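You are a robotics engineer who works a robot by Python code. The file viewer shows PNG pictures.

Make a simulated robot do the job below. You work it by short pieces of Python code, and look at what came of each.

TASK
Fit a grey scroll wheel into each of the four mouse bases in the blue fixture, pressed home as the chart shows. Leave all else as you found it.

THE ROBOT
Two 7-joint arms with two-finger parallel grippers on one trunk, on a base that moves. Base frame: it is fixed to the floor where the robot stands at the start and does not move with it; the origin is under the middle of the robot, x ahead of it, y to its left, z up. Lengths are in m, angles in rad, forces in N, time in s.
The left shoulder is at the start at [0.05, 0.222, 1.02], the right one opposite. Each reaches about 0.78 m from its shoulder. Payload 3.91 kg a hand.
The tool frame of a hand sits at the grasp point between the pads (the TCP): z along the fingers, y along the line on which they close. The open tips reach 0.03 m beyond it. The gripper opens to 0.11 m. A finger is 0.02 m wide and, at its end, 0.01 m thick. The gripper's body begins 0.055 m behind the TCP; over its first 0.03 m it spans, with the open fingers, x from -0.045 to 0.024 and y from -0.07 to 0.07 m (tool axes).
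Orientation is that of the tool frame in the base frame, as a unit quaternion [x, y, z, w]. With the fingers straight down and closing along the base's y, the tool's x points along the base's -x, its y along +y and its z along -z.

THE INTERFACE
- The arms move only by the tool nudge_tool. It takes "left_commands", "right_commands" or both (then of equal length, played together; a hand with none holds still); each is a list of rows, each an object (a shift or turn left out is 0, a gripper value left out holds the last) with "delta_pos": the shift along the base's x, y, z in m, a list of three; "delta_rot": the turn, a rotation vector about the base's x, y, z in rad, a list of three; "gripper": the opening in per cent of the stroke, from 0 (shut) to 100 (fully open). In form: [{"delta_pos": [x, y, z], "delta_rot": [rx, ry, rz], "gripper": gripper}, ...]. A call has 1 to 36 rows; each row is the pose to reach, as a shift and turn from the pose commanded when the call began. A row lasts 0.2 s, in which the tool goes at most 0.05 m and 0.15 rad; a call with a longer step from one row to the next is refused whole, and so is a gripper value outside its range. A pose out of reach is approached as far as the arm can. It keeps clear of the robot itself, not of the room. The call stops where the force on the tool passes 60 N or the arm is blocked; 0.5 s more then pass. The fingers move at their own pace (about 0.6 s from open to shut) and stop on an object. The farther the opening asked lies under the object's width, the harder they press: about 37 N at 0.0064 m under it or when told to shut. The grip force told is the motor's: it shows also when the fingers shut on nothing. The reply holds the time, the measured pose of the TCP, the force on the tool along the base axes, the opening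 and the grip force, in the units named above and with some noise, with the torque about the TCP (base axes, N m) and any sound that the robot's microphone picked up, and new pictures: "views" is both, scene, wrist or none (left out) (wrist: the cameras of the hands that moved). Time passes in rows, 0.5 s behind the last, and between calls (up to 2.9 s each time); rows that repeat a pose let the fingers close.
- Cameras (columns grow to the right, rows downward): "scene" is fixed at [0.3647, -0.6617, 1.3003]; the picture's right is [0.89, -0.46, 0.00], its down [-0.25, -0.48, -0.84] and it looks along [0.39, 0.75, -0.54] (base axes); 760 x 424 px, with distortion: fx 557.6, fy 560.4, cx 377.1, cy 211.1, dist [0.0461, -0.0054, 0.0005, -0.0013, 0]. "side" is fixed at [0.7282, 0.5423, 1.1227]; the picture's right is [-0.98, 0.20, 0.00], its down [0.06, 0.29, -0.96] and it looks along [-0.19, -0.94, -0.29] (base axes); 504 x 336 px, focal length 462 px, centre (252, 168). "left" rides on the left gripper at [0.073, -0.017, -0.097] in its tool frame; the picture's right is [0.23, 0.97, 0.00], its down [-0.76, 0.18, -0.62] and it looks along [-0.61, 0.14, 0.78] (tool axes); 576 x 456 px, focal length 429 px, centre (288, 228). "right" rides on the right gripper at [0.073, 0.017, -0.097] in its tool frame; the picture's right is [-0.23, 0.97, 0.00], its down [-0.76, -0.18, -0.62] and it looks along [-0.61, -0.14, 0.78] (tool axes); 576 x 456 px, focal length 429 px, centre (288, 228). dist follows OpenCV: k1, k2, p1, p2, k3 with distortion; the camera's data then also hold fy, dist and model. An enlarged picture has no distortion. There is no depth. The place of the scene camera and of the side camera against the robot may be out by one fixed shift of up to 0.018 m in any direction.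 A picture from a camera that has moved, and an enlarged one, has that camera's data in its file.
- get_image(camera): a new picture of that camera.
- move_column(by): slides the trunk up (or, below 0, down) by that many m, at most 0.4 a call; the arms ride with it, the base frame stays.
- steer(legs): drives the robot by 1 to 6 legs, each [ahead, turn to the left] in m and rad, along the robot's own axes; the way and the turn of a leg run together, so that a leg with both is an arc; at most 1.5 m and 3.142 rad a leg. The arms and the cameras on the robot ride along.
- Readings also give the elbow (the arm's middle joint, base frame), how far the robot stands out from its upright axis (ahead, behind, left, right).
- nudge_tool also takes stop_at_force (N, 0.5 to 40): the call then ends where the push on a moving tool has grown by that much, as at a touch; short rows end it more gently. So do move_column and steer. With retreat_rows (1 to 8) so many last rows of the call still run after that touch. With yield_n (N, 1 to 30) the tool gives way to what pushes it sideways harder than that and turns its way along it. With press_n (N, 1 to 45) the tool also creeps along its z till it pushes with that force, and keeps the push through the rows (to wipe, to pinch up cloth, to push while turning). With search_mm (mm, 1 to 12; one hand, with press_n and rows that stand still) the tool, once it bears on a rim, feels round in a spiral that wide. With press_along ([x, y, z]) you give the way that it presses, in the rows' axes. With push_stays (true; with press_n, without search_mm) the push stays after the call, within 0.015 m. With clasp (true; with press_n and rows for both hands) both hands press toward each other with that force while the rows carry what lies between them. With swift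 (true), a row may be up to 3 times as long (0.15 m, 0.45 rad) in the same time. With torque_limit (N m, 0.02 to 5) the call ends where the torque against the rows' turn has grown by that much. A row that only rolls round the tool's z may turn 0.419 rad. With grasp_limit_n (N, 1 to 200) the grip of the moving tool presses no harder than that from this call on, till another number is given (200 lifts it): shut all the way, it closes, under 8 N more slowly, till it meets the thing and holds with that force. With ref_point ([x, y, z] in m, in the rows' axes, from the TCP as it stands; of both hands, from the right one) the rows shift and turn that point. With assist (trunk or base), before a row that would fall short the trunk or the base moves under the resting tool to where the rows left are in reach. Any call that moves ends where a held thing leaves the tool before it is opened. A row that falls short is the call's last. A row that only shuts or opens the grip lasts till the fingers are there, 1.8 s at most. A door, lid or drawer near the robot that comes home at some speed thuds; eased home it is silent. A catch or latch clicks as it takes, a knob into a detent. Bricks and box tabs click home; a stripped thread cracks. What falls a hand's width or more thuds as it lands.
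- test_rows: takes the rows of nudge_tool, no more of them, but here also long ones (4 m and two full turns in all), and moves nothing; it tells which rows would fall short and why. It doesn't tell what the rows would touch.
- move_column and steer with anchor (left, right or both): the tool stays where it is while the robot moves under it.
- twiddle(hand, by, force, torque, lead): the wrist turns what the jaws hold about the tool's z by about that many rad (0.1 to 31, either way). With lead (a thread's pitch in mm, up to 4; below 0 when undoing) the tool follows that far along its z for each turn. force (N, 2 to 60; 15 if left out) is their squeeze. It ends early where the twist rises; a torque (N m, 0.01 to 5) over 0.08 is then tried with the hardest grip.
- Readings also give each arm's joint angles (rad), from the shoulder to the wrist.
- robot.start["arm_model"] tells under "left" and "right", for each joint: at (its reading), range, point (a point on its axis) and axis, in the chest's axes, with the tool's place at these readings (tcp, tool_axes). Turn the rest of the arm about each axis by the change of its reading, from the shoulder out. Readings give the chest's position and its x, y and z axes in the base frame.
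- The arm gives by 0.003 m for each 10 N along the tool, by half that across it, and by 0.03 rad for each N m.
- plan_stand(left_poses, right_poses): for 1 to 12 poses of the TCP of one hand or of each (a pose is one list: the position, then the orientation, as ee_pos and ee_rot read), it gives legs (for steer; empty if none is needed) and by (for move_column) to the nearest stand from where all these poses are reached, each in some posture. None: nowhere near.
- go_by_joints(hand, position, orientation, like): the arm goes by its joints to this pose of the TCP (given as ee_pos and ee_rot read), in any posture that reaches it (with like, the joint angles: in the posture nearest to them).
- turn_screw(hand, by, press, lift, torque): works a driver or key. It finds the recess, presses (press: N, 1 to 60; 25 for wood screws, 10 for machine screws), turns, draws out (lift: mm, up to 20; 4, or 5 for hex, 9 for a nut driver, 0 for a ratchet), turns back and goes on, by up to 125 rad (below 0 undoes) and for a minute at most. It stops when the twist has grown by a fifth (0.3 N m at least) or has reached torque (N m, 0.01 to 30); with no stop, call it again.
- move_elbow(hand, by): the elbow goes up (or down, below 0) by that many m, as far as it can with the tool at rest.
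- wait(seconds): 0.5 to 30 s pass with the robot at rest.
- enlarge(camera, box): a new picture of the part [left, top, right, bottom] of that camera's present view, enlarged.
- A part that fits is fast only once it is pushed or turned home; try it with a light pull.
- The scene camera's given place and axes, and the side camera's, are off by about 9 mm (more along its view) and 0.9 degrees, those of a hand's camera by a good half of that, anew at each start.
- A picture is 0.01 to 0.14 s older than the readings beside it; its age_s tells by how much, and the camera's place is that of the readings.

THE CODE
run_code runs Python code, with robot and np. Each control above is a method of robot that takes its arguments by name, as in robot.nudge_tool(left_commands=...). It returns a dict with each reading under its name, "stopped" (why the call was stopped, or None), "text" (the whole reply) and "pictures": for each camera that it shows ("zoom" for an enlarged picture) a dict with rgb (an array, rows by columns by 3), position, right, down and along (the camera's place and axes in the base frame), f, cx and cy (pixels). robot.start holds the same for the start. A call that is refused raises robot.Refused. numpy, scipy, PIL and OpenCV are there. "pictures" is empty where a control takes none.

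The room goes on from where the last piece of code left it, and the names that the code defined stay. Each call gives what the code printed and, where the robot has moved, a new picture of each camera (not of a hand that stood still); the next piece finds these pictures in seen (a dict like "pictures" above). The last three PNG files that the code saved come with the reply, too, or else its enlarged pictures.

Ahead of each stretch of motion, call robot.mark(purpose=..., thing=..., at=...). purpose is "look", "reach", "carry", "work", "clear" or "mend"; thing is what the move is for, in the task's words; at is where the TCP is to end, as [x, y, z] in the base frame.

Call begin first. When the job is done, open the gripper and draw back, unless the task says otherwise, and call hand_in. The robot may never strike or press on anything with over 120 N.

Request:
begin()

```text
The code runs in /workdir/runs/start0.
clock: 0.0
left_ee_pos: [0.4982, 0.2452, 1.0469]
left_ee_rot: [0.0, 1.0, 0.0, 0.0]
left_ft_force: [0.1, 0.0, -0.5]
left_wrist_torque: [0.01, -0.01, 0.0]
left_gripper_width: 0.1102
left_gripper_force: 0.1
left_joint angles: [1.936, 0.658, -1.421, 1.255, -1.395, 2.011, -2.484]
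left_elbow: [0.2799, 0.3891, 1.1126]
right_ee_pos: [0.4353, -0.2309, 0.9933]
right_ee_rot: [-0.001, 1.0, 0.0, 0.0]
right_ft_force: [0.8, -0.6, -0.1]
right_wrist_torque: [0.03, -0.04, 0.01]
right_gripper_width: 0.11
right_gripper_force: 0.0
right_joint angles: [1.719, 0.82, -1.222, 1.689, 1.74, -2.011, 0.923]
right_elbow: [0.2615, -0.4269, 1.0597]
trunk travel left (down, up): [-0.262, 0.22]
robot x, y, heading: [0.0, -0.0028, 0.004]
stands out: [0.545, 0.293, 0.454, 0.497]
chest position: [-0.0005, 0.0008, 1.0206]
chest axes: [[1.0, 0.0, 0.0], [0.0, 1.0, 0.0], [0.0, 0.0, 1.0]]
at 0 s; pictures: scene, right, left, side
```

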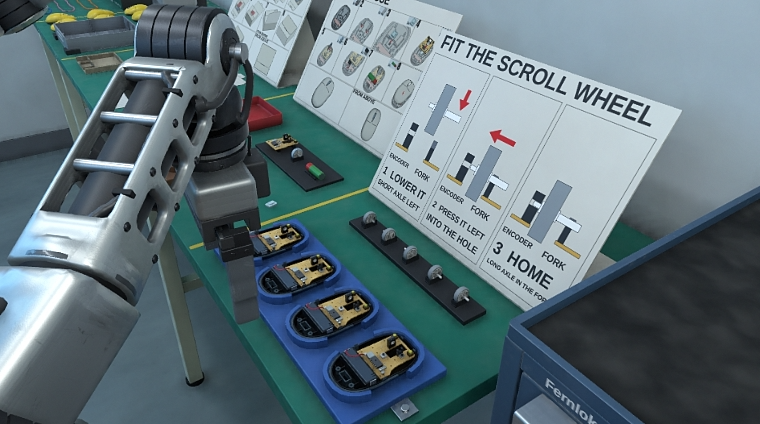

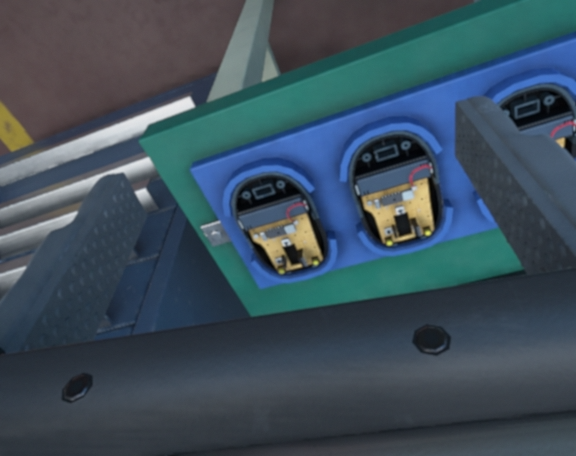

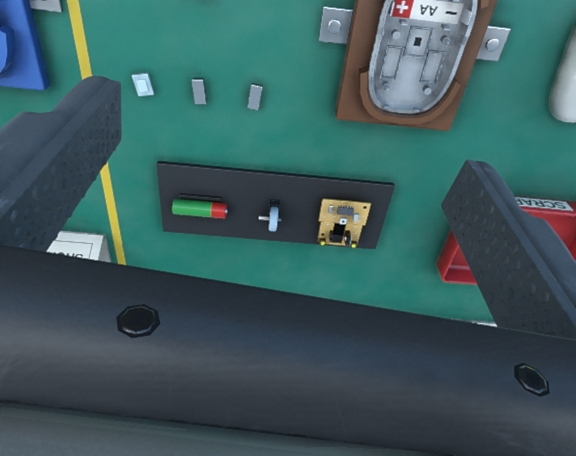

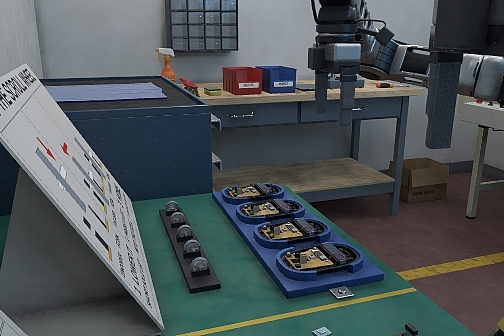

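```python
from PIL import Image
import os
print(robot.start.keys())
for k,v in robot.start['pictures'].items():
    print(k,{a:b for a,b in v.items() if a!='rgb'})
def save(p,name):
    Image.fromarray(np.asarray(p['rgb']).astype(np.uint8)).save(name)
def zoom(cam,box,name):
    r=robot.enlarge(camera=cam,box=box)
    p=r['pictures']['zoom']; save(p,name); return p
z1=zoom('scene',[360,20,700,320],'a.png')
z2=zoom('scene',[340,195,500,335],'b.png')
z3=zoom('scene',[280,275,440,415],'c.png')
print({a:b for a,b in z2.items() if a!='rgb'}, z2['rgb'].shape)
```

```text
dict_keys(['stopped', 'text', 'clock', 'left_ee_pos', 'left_ee_rot', 'left_ft_force', 'left_wrist_torque', 'left_gripper_width', 'left_gripper_force', 'left_joint angles', 'left_elbow', 'right_ee_pos', 'right_ee_rot', 'right_ft_force', 'right_wrist_torque', 'right_gripper_width', 'right_gripper_force', 'right_joint angles', 'right_elbow', 'trunk travel left (down, up)', 'robot x, y, heading', 'stands out', 'chest position', 'chest axes', 'pictures', 'arm_model'])
scene {'position': array([ 0.3647, -0.6617,  1.3003]), 'right': array([ 0.8887, -0.4586,  0.    ]), 'down': array([-0.2473, -0.4793, -0.8421]), 'along': array([ 0.3861,  0.7483, -0.5394]), 'f': 557.6, 'cx': 377.1, 'cy': 211.1, 'fy': 560.4, 'dist': array([ 0.0461, -0.0054,  0.0005, -0.0013,  0.    ]), 'model': 'radial', 'age_s': 0.035}
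right {'position': array([ 0.3624, -0.2139,  1.0929]), 'right': array([ 2.283e-01,  9.736e-01, -5.000e-04]), 'down': array([ 0.7612, -0.1782,  0.6235]), 'along': array([ 0.607 , -0.1428, -0.7819]), 'f': 428.8, 'cx': 288.0, 'cy': 228.0, 'age_s': 0.022}
left {'position': array([0.4233, 0.2279, 1.1438]), 'right': array([-2.259e-01,  9.742e-01, -5.000e-04]), 'down': array([0.7632, 0.1773, 0.6213]), 'along': array([ 0.6054,  0.14  , -0.7836]), 'f': 428.8, 'cx': 288.0, 'cy': 228.0, 'age_s': 0.049}
side {'position': array([0.7282, 0.5423, 1.1227]), 'right': array([-0.9797,  0.2006,  0.    ]), 'down': array([ 0.0587,  0.2867, -0.9562]), 'along': array([-0.1918, -0.9368, -0.2927]), 'f': 461.6, 'cx': 252.0, 'cy': 168.0, 'age_s': 0.027}
{'position': array([ 0.3647, -0.6617,  1.3003]), 'right': array([ 0.8887, -0.4586,  0.    ]), 'down': array([-0.2473, -0.4793, -0.8421]), 'along': array([ 0.3861,  0.7483, -0.5394]), 'f': 1691.5, 'cx': 250.0, 'cy': 48.4, 'age_s': 0.035} (422, 760, 3)
at 0 s; pictures: a.png, b.png, c.png
```

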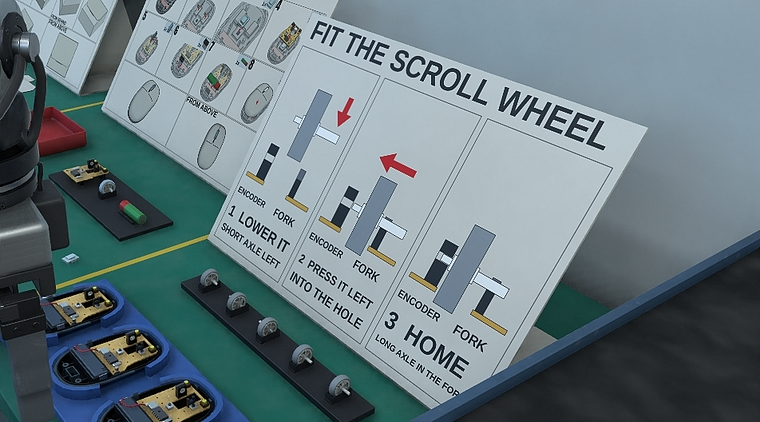

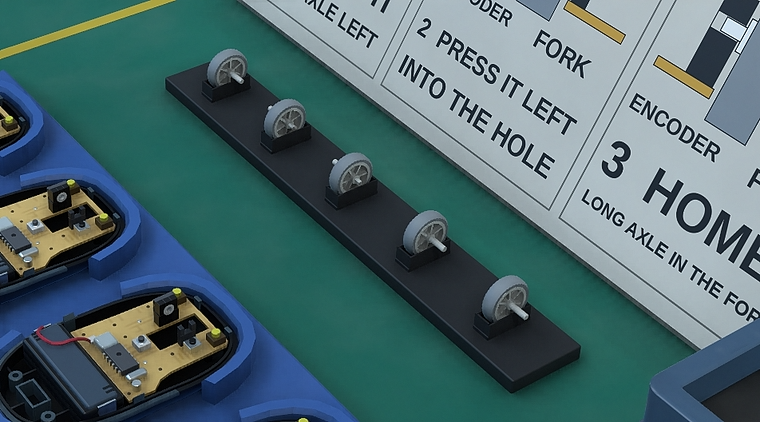

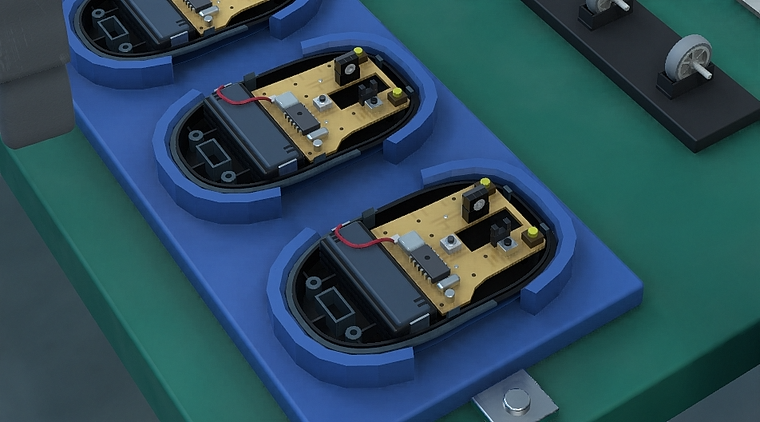

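```python
z1=zoom('scene',[345,200,435,270],'a.png')
z2=zoom('scene',[405,250,495,320],'b.png')
z3=zoom('scene',[355,325,435,375],'c.png')
```

```text
at 0 s; pictures: a.png, b.png, c.png
```

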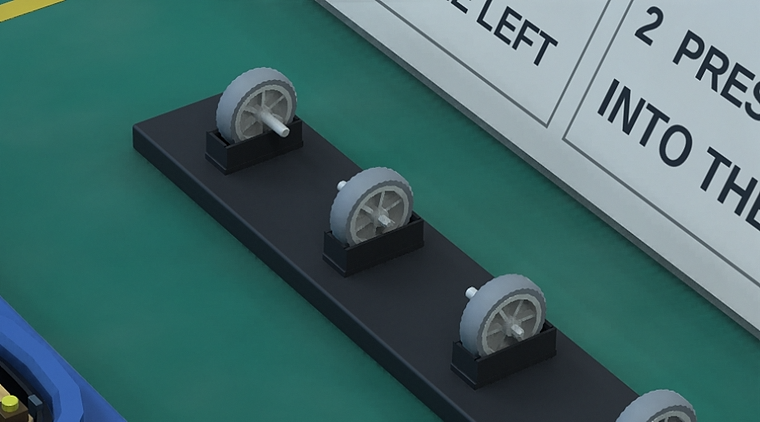

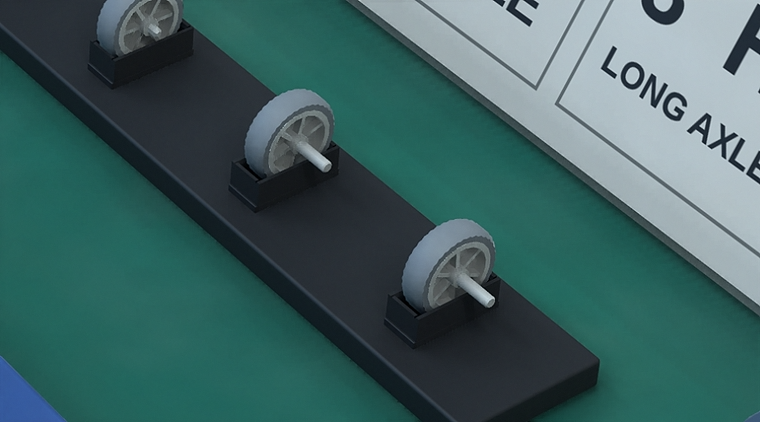

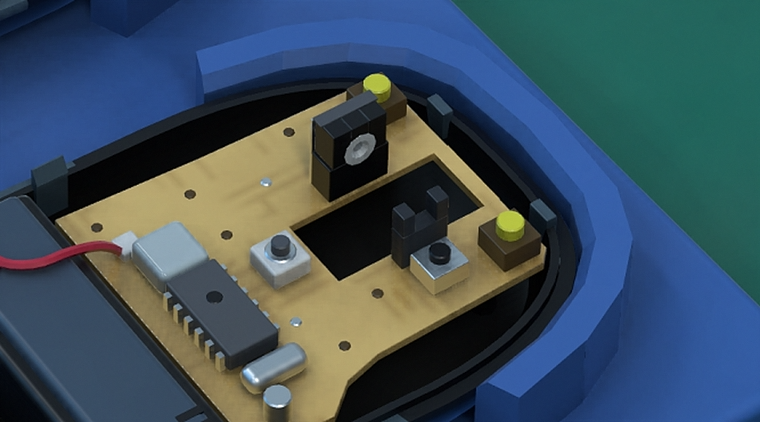

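```python
z1=zoom('side',[140,195,250,295],'a.png')
z2=zoom('side',[270,230,370,290],'b.png')
z3=zoom('right',[330,120,460,270],'c.png')
```

```text
at 0 s; pictures: a.png, b.png, c.png
```

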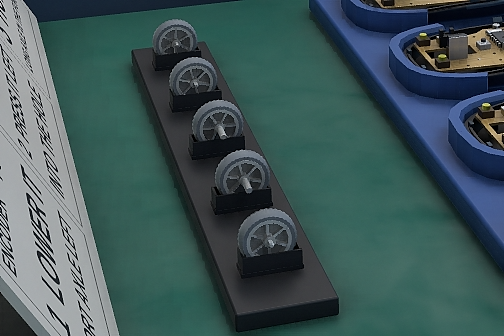

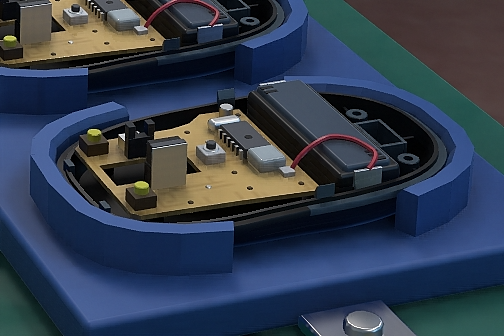

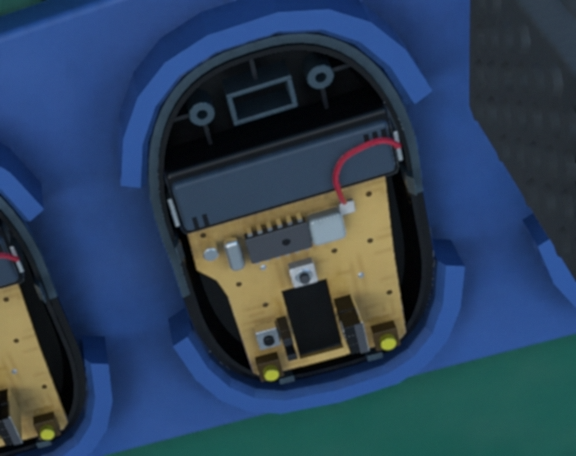

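```python
z1=zoom('scene',[380,70,620,280],'a.png')
z2=zoom('left',[240,185,380,260],'b.png')
z3=zoom('right',[230,190,340,290],'c.png')
```

```text
at 0 s; pictures: a.png, b.png, c.png
```

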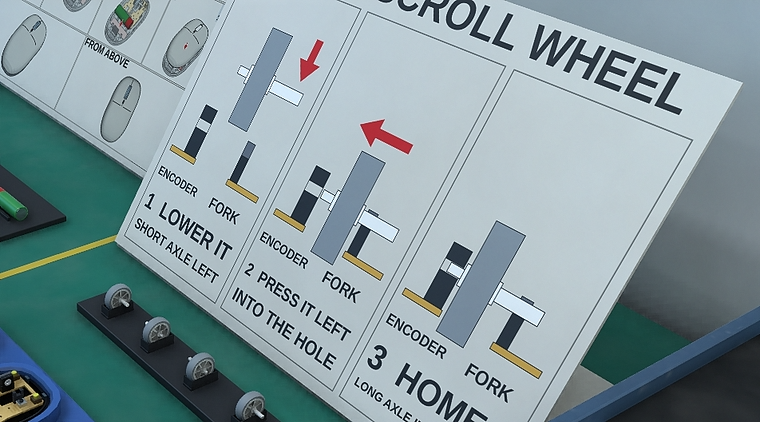

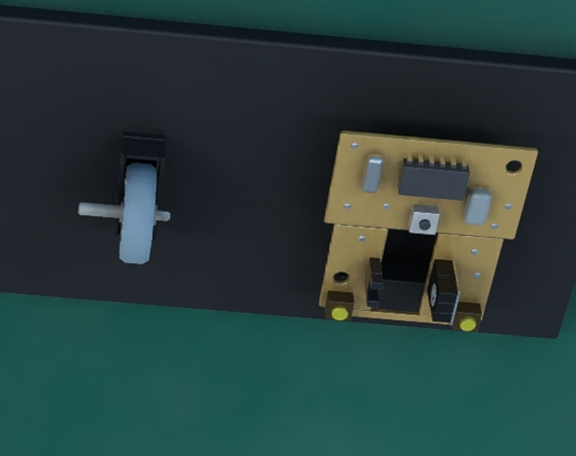

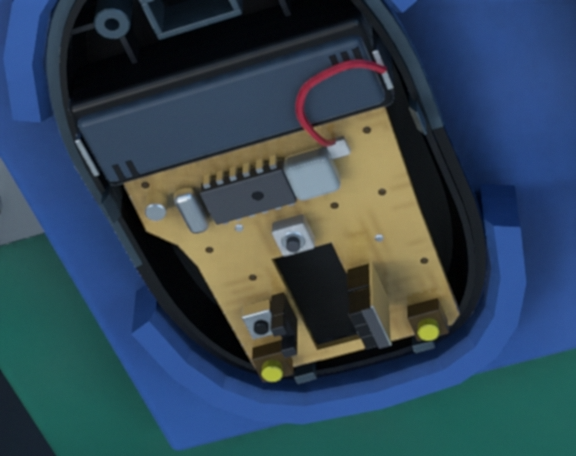

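```python
import cv2, pickle
from scipy.spatial.transform import Rotation as Rot
S0=robot.start['pictures']
def ray(p,u,v):
    if 'dist' in p:
        K=np.array([[p['f'],0,p['cx']],[0,p['fy'],p['cy']],[0,0,1]])
        x,y=cv2.undistortPoints(np.array([[[u,v]]],float),K,np.array(p['dist']))[0,0]
    else:
        x=(u-p['cx'])/p['f']; y=(v-p['cy'])/p['f']
    d=x*np.array(p['right'])+y*np.array(p['down'])+np.array(p['along'])
    return np.array(p['position']),d/np.linalg.norm(d)
def proj(p,X):
    X=np.atleast_2d(X)-np.array(p['position'])
    x=X@p['right']/(X@p['along']); y=X@p['down']/(X@p['along'])
    if 'dist' in p:
        k1,k2,p1,p2,k3=p['dist']; r2=x*x+y*y; s=1+k1*r2+k2*r2*r2
        x,y=x*s+2*p1*x*y+p2*(r2+2*x*x), y*s+p1*(r2+2*y*y)+2*p2*x*y
        return np.c_[p['f']*x+p['cx'],p['fy']*y+p['cy']].squeeze()
    return np.c_[p['f']*x+p['cx'],p['f']*y+p['cy']].squeeze()
def tri(*obs):
    A=np.zeros((3,3));b=np.zeros(3);rs=[ray(*o) for o in obs]
    for o,d in rs:
        M=np.eye(3)-np.outer(d,d);A+=M;b+=M@o
    X=np.linalg.solve(A,b)
    return X,[round(float(np.linalg.norm(np.cross(X-o,d))),4) for o,d in rs]
def onz(p,u,v,z):
    o,d=ray(p,u,v); return o+d*(z-o[2])/d[2]
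np.set_printoptions(precision=4,suppress=True,linewidth=150)
sc,sd=S0['scene'],S0['side']
for n,a,b in [('w1',(369,218),(199.5,265.5)),('w2',(388.5,235),(192,248)),('w3',(410,253),(184.5,232.5)),('w4',(434.5,272.5),(177.5,219)),('w5',(461,294.5),(172,207))]:
    print(n,tri((sc,*a),(sd,*b)))
print(robot.start['arm_model'])
Z={}
Z['sc_b4']=zoom('scene',[330,325,456,395],'a.png')
Z['sc_b3']=zoom('scene',[280,275,406,345],'b.png')
Z['sc_b12']=zoom('scene',[240,215,366,285],'c.png')
```

```text
w1 (array([ 0.6872, -0.0078,  0.8203]), [0.0006, 0.0006])
w2 (array([ 0.6929, -0.0617,  0.8198]), [0.0006, 0.0006])
w3 (array([ 0.6996, -0.1152,  0.82  ]), [0.0, 0.0])
w4 (array([ 0.7073, -0.1688,  0.8204]), [0.0003, 0.0003])
w5 (array([ 0.7139, -0.2227,  0.8208]), [0.0006, 0.0006])
{'left': {'at': [1.93574, 0.65799, -1.42122, 1.25472, -1.39487, 2.00992, -2.48308], 'range': [[-1.15192, 2.96706], [-0.40143, 2.56563], [-2.56563, 2.56563], [0.03491, 2.51327], [-2.86234, 2.86234], [-2.00713, 2.00713], [-3.00197, 3.00197]], 'point': [[0.05, 0.1578, 0.0], [0.05, 0.2222, 0.0], [0.116, 0.2768, 0.0252], [0.2802, 0.3886, 0.0911], [0.3571, 0.3541, 0.1335], [0.4973, 0.2457, 0.2168], [0.4973, 0.2456, 0.1618]], 'axis': [[0.0, -1.0, 0.0], [-0.3568, 0.0, 0.9342], [-0.7391, -0.6115, -0.2823], [0.438, -0.118, -0.8912], [-0.7161, 0.5535, -0.4252], [0.6117, 0.7911, -0.0005], [0.0003, 0.0005, 1.0]], 'slides': [False, False, False, False, False, False, False], 'tcp': [0.4973, 0.2456, 0.0268], 'tool_axes': [[-1.0, -0.0002, 0.0003], [-0.0002, 1.0, -0.0005], [-0.0003, -0.0005, -1.0]]}, 'right': {'at': [1.71897, 0.81978, -1.22138, 1.68878, 1.73922, -2.0101, 0.92415], 'range': [[-1.15192, 2.96706], [-0.40143, 2.56563], [-2.56563, 2.56563], [0.03491, 2.51327], [-2.86234, 2.86234], [-2.00713, 2.00713], [-3.00197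, 3.00197]], 'point': [[0.05, -0.1578, 0.0], [0.05, -0.2222, 0.0], [0.1103, -0.2875, 0.009], [0.2634, -0.4269, 0.0388], [0.3285, -0.3733, 0.081], [0.4352, -0.2318, 0.1643], [0.4352, -0.2318, 0.1093]], 'axis': [[0.0, -1.0, 0.0], [0.1476, 0.0, -0.989], [0.675, -0.7309, 0.1008], [-0.3863, -0.2337, 0.8923], [0.5449, 0.7228, 0.4251], [0.7985, -0.602, 0.0001], [0.0, -0.0001, -1.0]], 'slides': [False, False, False, False, False, False, False], 'tcp': [0.4352, -0.2318, -0.0257], 'tool_axes': [[-1.0, -0.0007, 0.0], [-0.0007, 1.0, -0.0001], [0.0, -0.0001, -1.0]]}}
at 0 s; pictures: a.png, b.png, c.png
```

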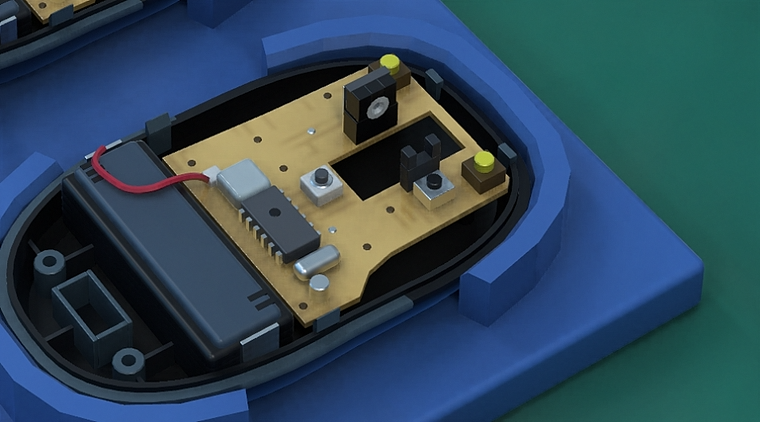

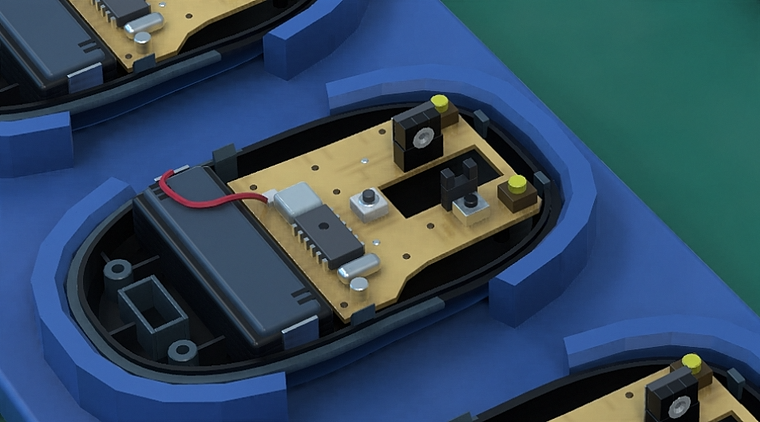

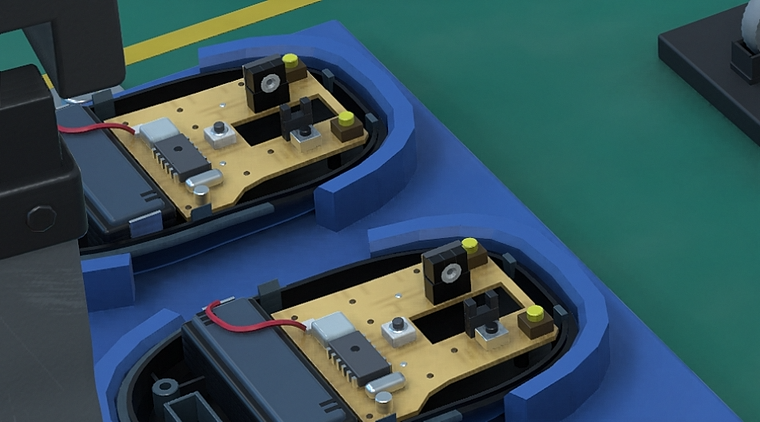

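```python
SZ={'scene':(760,424),'side':(504,336),'left':(576,456),'right':(576,456)}
def mosaic(cam,box,mag=6.0):
    W,H=SZ[cam]; w,h=W/mag,H/mag
    nx=max(1,int(np.ceil((box[2]-box[0]-w)/(w*0.9)))+1); ny=max(1,int(np.ceil((box[3]-box[1]-h)/(h*0.9)))+1)
    tiles=[]
    for y in (np.linspace(box[1],box[3]-h,ny) if ny>1 else [(box[1]+box[3]-h)/2]):
        for x in (np.linspace(box[0],box[2]-w,nx) if nx>1 else [(box[0]+box[2]-w)/2]):
            b=[int(round(x)),int(round(y)),int(round(x+w)),int(round(y+h))]
            tiles.append(robot.enlarge(camera=cam,box=b)['pictures']['zoom'])
    f=float(np.mean([t['f'] for t in tiles]))
    x0=min(-t['cx']/t['f'] for t in tiles); x1=max((t['rgb'].shape[1]-t['cx'])/t['f'] for t in tiles)
    y0=min(-t['cy']/t['f'] for t in tiles); y1=max((t['rgb'].shape[0]-t['cy'])/t['f'] for t in tiles)
    Wm,Hm=int((x1-x0)*f),int((y1-y0)*f); cx,cy=-x0*f,-y0*f
    acc=np.zeros((Hm,Wm,3));wt=np.zeros((Hm,Wm))
    for t in tiles:
        s=f/t['f']; M=np.array([[s,0,cx-s*t['cx']],[0,s,cy-s*t['cy']]])
        acc+=cv2.warpAffine(t['rgb'].astype(np.float32),M,(Wm,Hm)); wt+=cv2.warpAffine(np.ones(t['rgb'].shape[:2],np.float32),M,(Wm,Hm))
    out={k:np.mean([t[k] for t in tiles],axis=0) for k in ['position','right','down','along']}
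    out.update(f=f,cx=cx,cy=cy,rgb=(acc/np.maximum(wt,1e-3)[...,None]).clip(0,255).astype(np.uint8))
    out['tiles']=[{k:v for k,v in t.items() if k!='rgb'} for t in tiles]
    return out
M0={}
M0['scene']=mosaic('scene',[200,190,500,424])
M0['side']=mosaic('side',[140,175,400,310])
M0['right']=mosaic('right',[180,80,576,300])
for k in M0: print(k,M0[k]['rgb'].shape,M0[k]['f'],M0[k]['cx'],M0[k]['cy'],M0[k]['position'],np.std([t['position'] for t in M0[k]['tiles']],axis=0))
save(M0['scene'],'a.png');save(M0['side'],'b.png');save(M0['right'],'c.png')
def yellows(p,minA=30):
    im=p['rgb'].astype(int); hsv=cv2.cvtColor(p['rgb'],cv2.COLOR_RGB2HSV)
    m=((hsv[...,0]>=26)&(hsv[...,0]<=40)&(hsv[...,1]>120)&(hsv[...,2]>90)).astype(np.uint8)
    m=cv2.morphologyEx(m,cv2.MORPH_OPEN,np.ones((3,3)))
    n,l,st,c=cv2.connectedComponentsWithStats(m); out=[]
    for i in range(1,n):
        if st[i,4]>minA and st[i,2]<st[i,3]*2.5:
            v=hsv[...,2]*(l==i); th=np.percentile(v[l==i],85)*0.88
            ys,xs=np.nonzero(v>th); out.append((xs.mean(),ys.mean(),st[i,4],len(xs)))
    return np.array(out)
for k in M0: print(k,yellows(M0[k]))
```

```text
scene (1386, 1794, 3) 3338.691666666666 1057.5749351715574 125.79326011346322 [ 0.3647 -0.6617  1.3003] [0. 0. 0.]
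side (809, 1560, 3) 2769.5 672.0 -42.0 [0.7282 0.5423 1.1227] [0. 0. 0.]
right (1320, 2376, 3) 2573.0 648.0 888.0 [ 0.3624 -0.2139  1.0929] [0. 0. 0.]
scene [[ 525.931   206.2931   89.       58.    ]
 [ 581.3721  263.1395  176.       86.    ]
 [  10.8491  322.3073  371.      371.    ]
 [ 703.5     388.9318  122.       88.    ]
 [ 768.2342  455.3874  213.      111.    ]
 [ 912.9813  603.9065  113.      107.    ]
 [ 989.1611  683.4295  272.      149.    ]
 [1162.1742  860.8516  190.      155.    ]
 [1255.2576  957.2879  335.      198.    ]]
side [[ 791.4     355.35     51.       40.    ]
 [ 891.4808  466.8462   67.       52.    ]
 [ 947.9315  529.6164  100.       73.    ]
 [1544.6196  702.8804   92.       92.    ]
 [1524.3307  706.3386  127.      127.    ]
 [1509.3818  705.2909   55.       55.    ]
 [1462.5405  722.7162   74.       74.    ]
 [1452.3333  724.4615   39.       39.    ]
 [1433.336   730.904   125.      125.    ]]
right [[1488.3172  919.2446  578.      413.    ]
 [1256.9494  980.2937  531.      395.    ]
 [ 814.5481 1097.723   485.      343.    ]
 [ 608.5143 1152.3778  470.      315.    ]]
at 0 s; pictures: a.png, b.png
```

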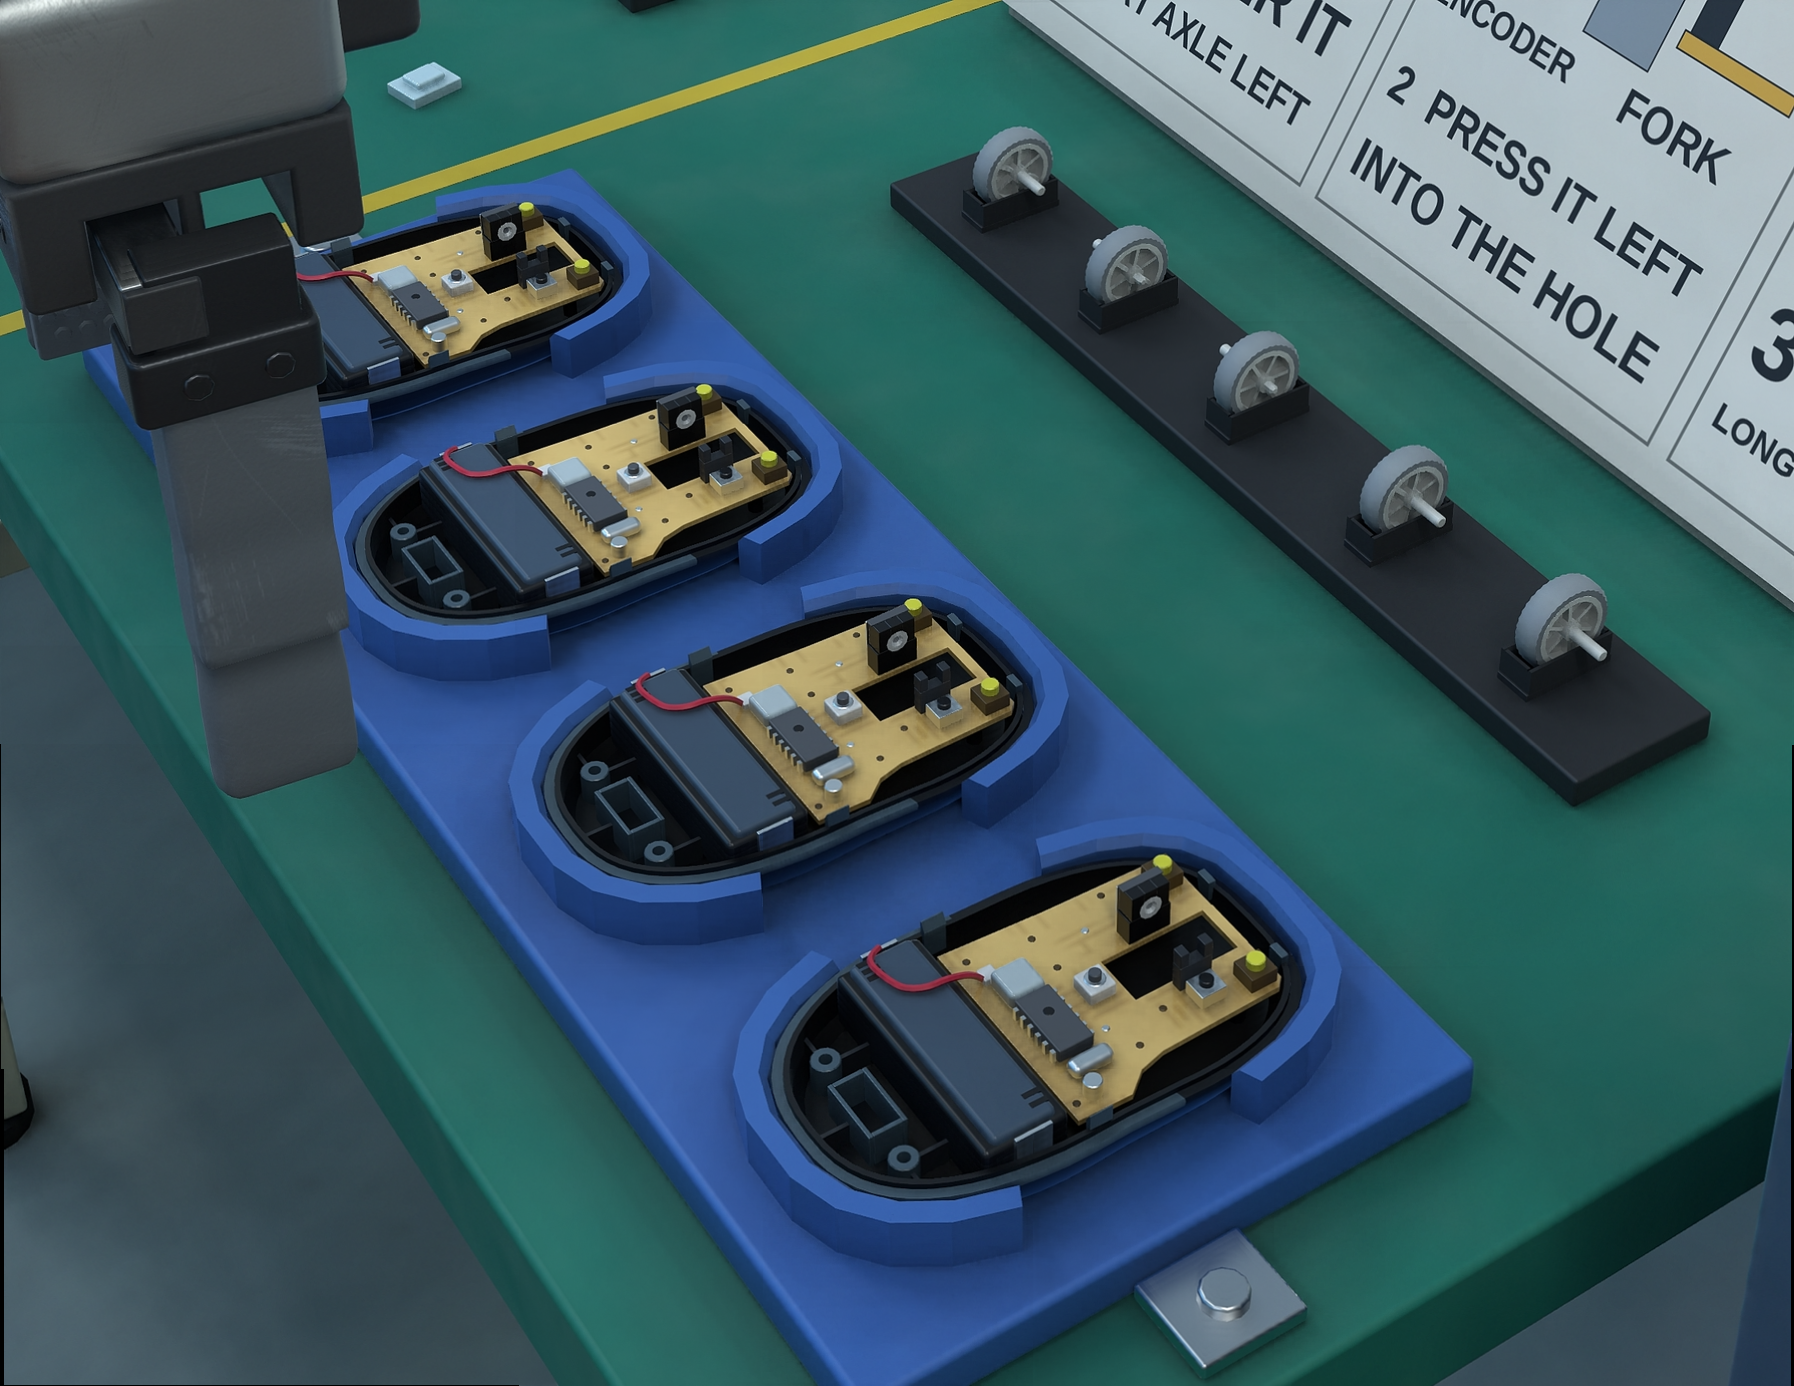

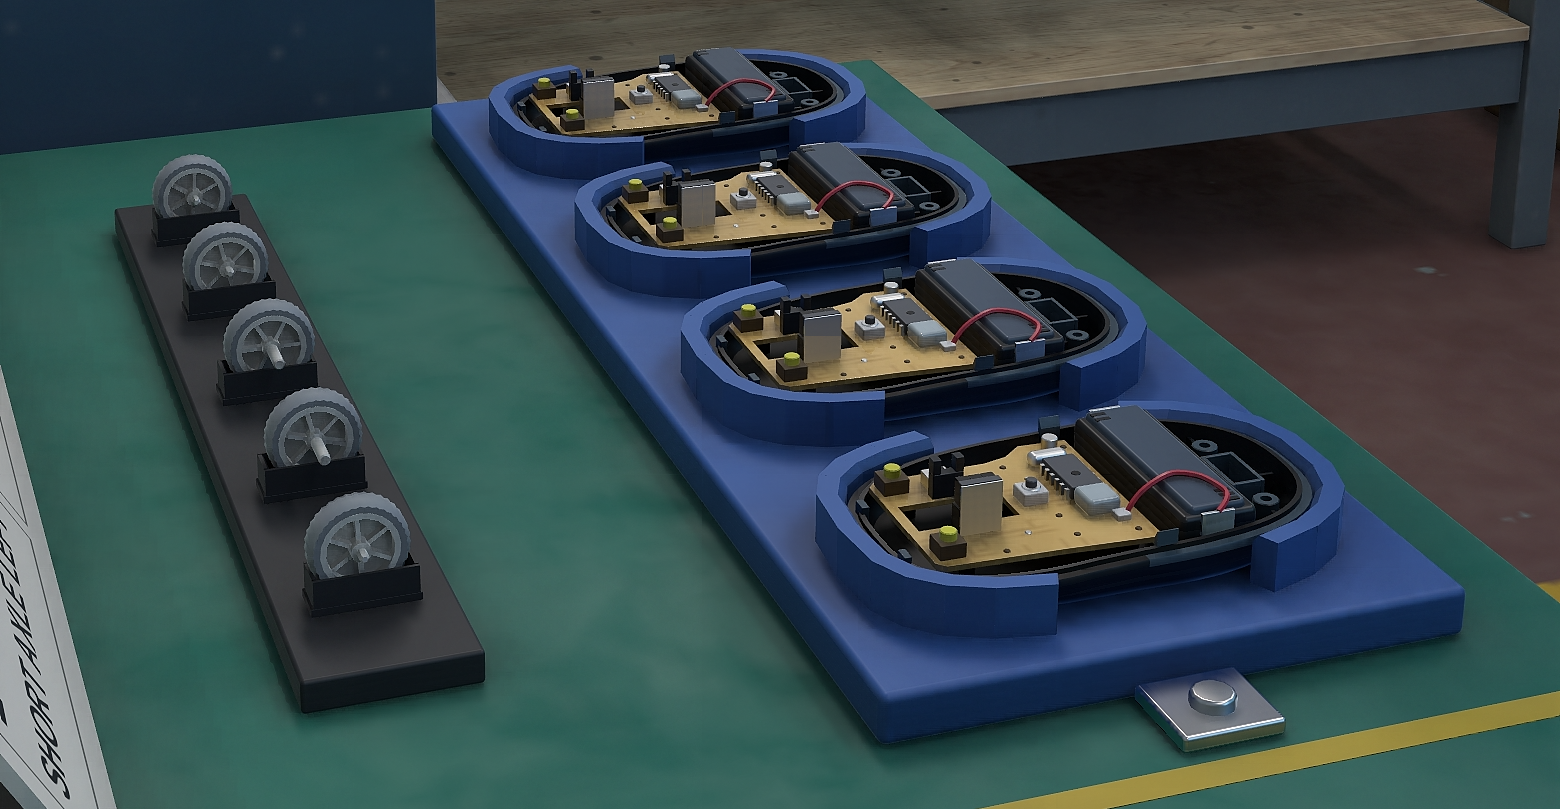

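View /workdir/runs/start0/c.png

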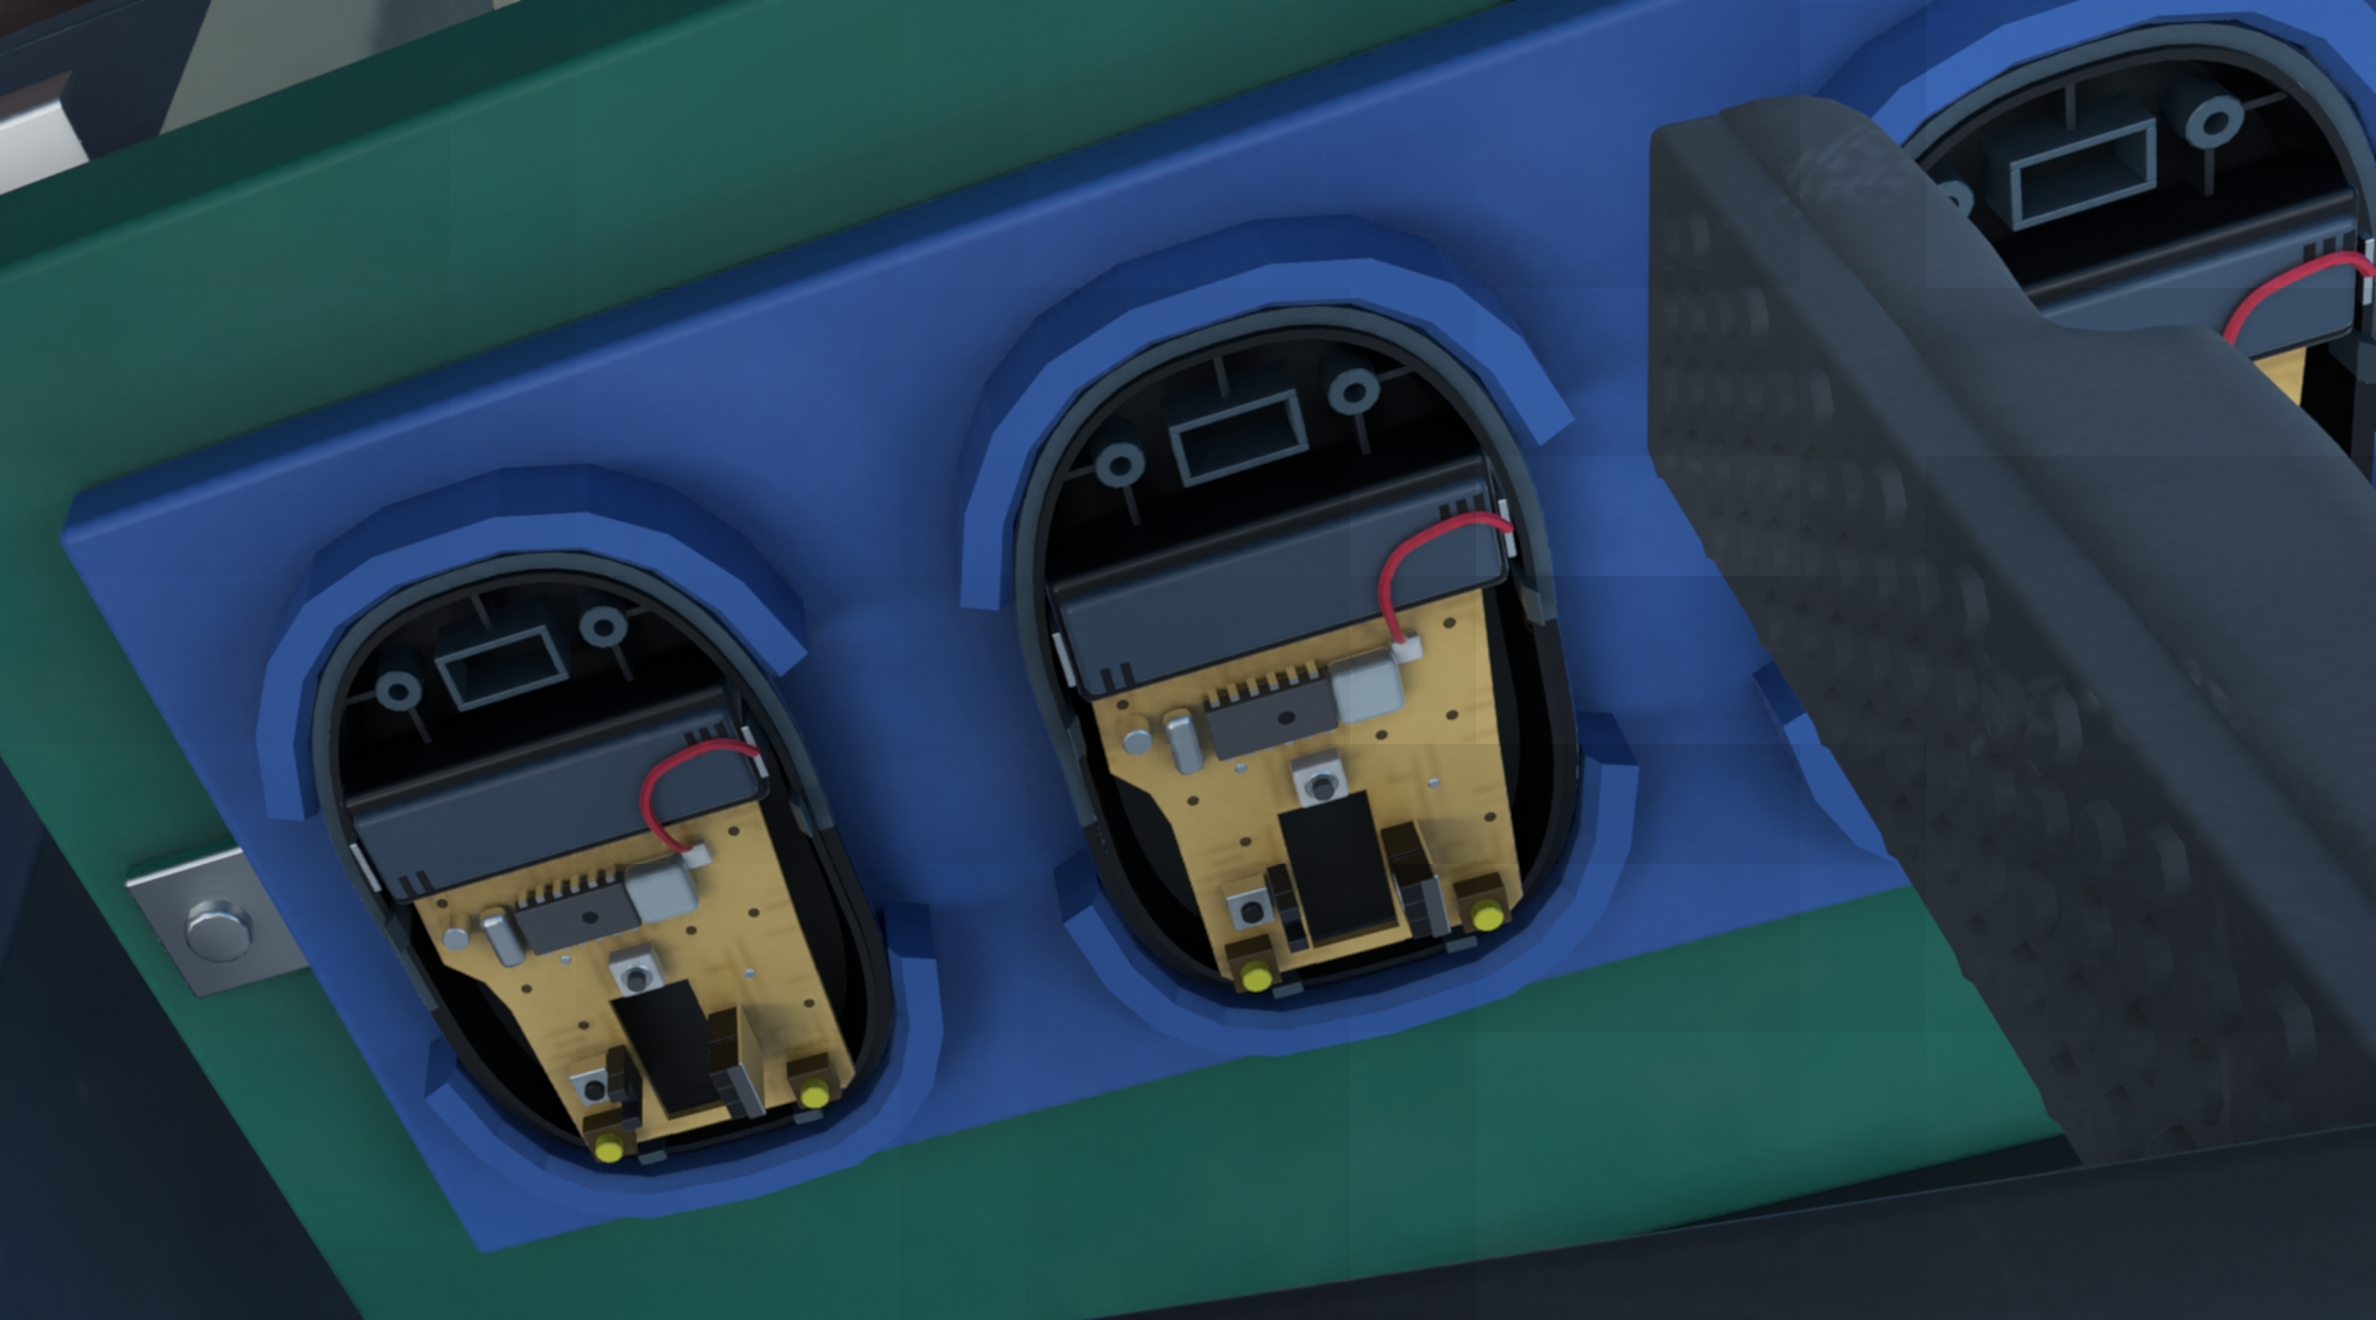

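```python
M0['side_f']=mosaic('side',[300,20,490,160])
M0['right_all']=mosaic('right',[0,0,576,456],mag=3)
M0['left_all']=mosaic('left',[0,0,576,456],mag=3)
save(M0['side_f'],'a.png');save(M0['right_all'],'b.png');save(M0['left_all'],'c.png')
for h in ['left','right']:
    P=np.array(robot.start[h+'_ee_pos'])
    for s in (-1,1):
        print(h,s,proj(M0['side_f'],P+[0,s*0.06,-0.03]),proj(M0['scene'],P+[0,s*0.06,-0.03]),proj(M0[h+'_all'],P+np.array([[0.01,s*0.055,-0.03],[-0.01,s*0.055,-0.03]])).ravel())
```

```text
left -1 [751.1838 788.5039] [ -16.9421 -672.0178] [370.4433 500.7683 369.2176 336.9954]
left 1 [1368.5801 1071.4709] [-110.9648 -801.7543] [1274.1792  674.181  1346.5927  541.4577]
right -1 [ 87.6332 563.0331] [321.1734 733.8453] [457.9704 645.2967 385.85   511.4111]
right 1 [228.8785 639.2373] [117.0982 305.8947] [1356.5737  468.6828 1357.3619  303.1228]
at 0 s; pictures: a.png, b.png, c.png
```

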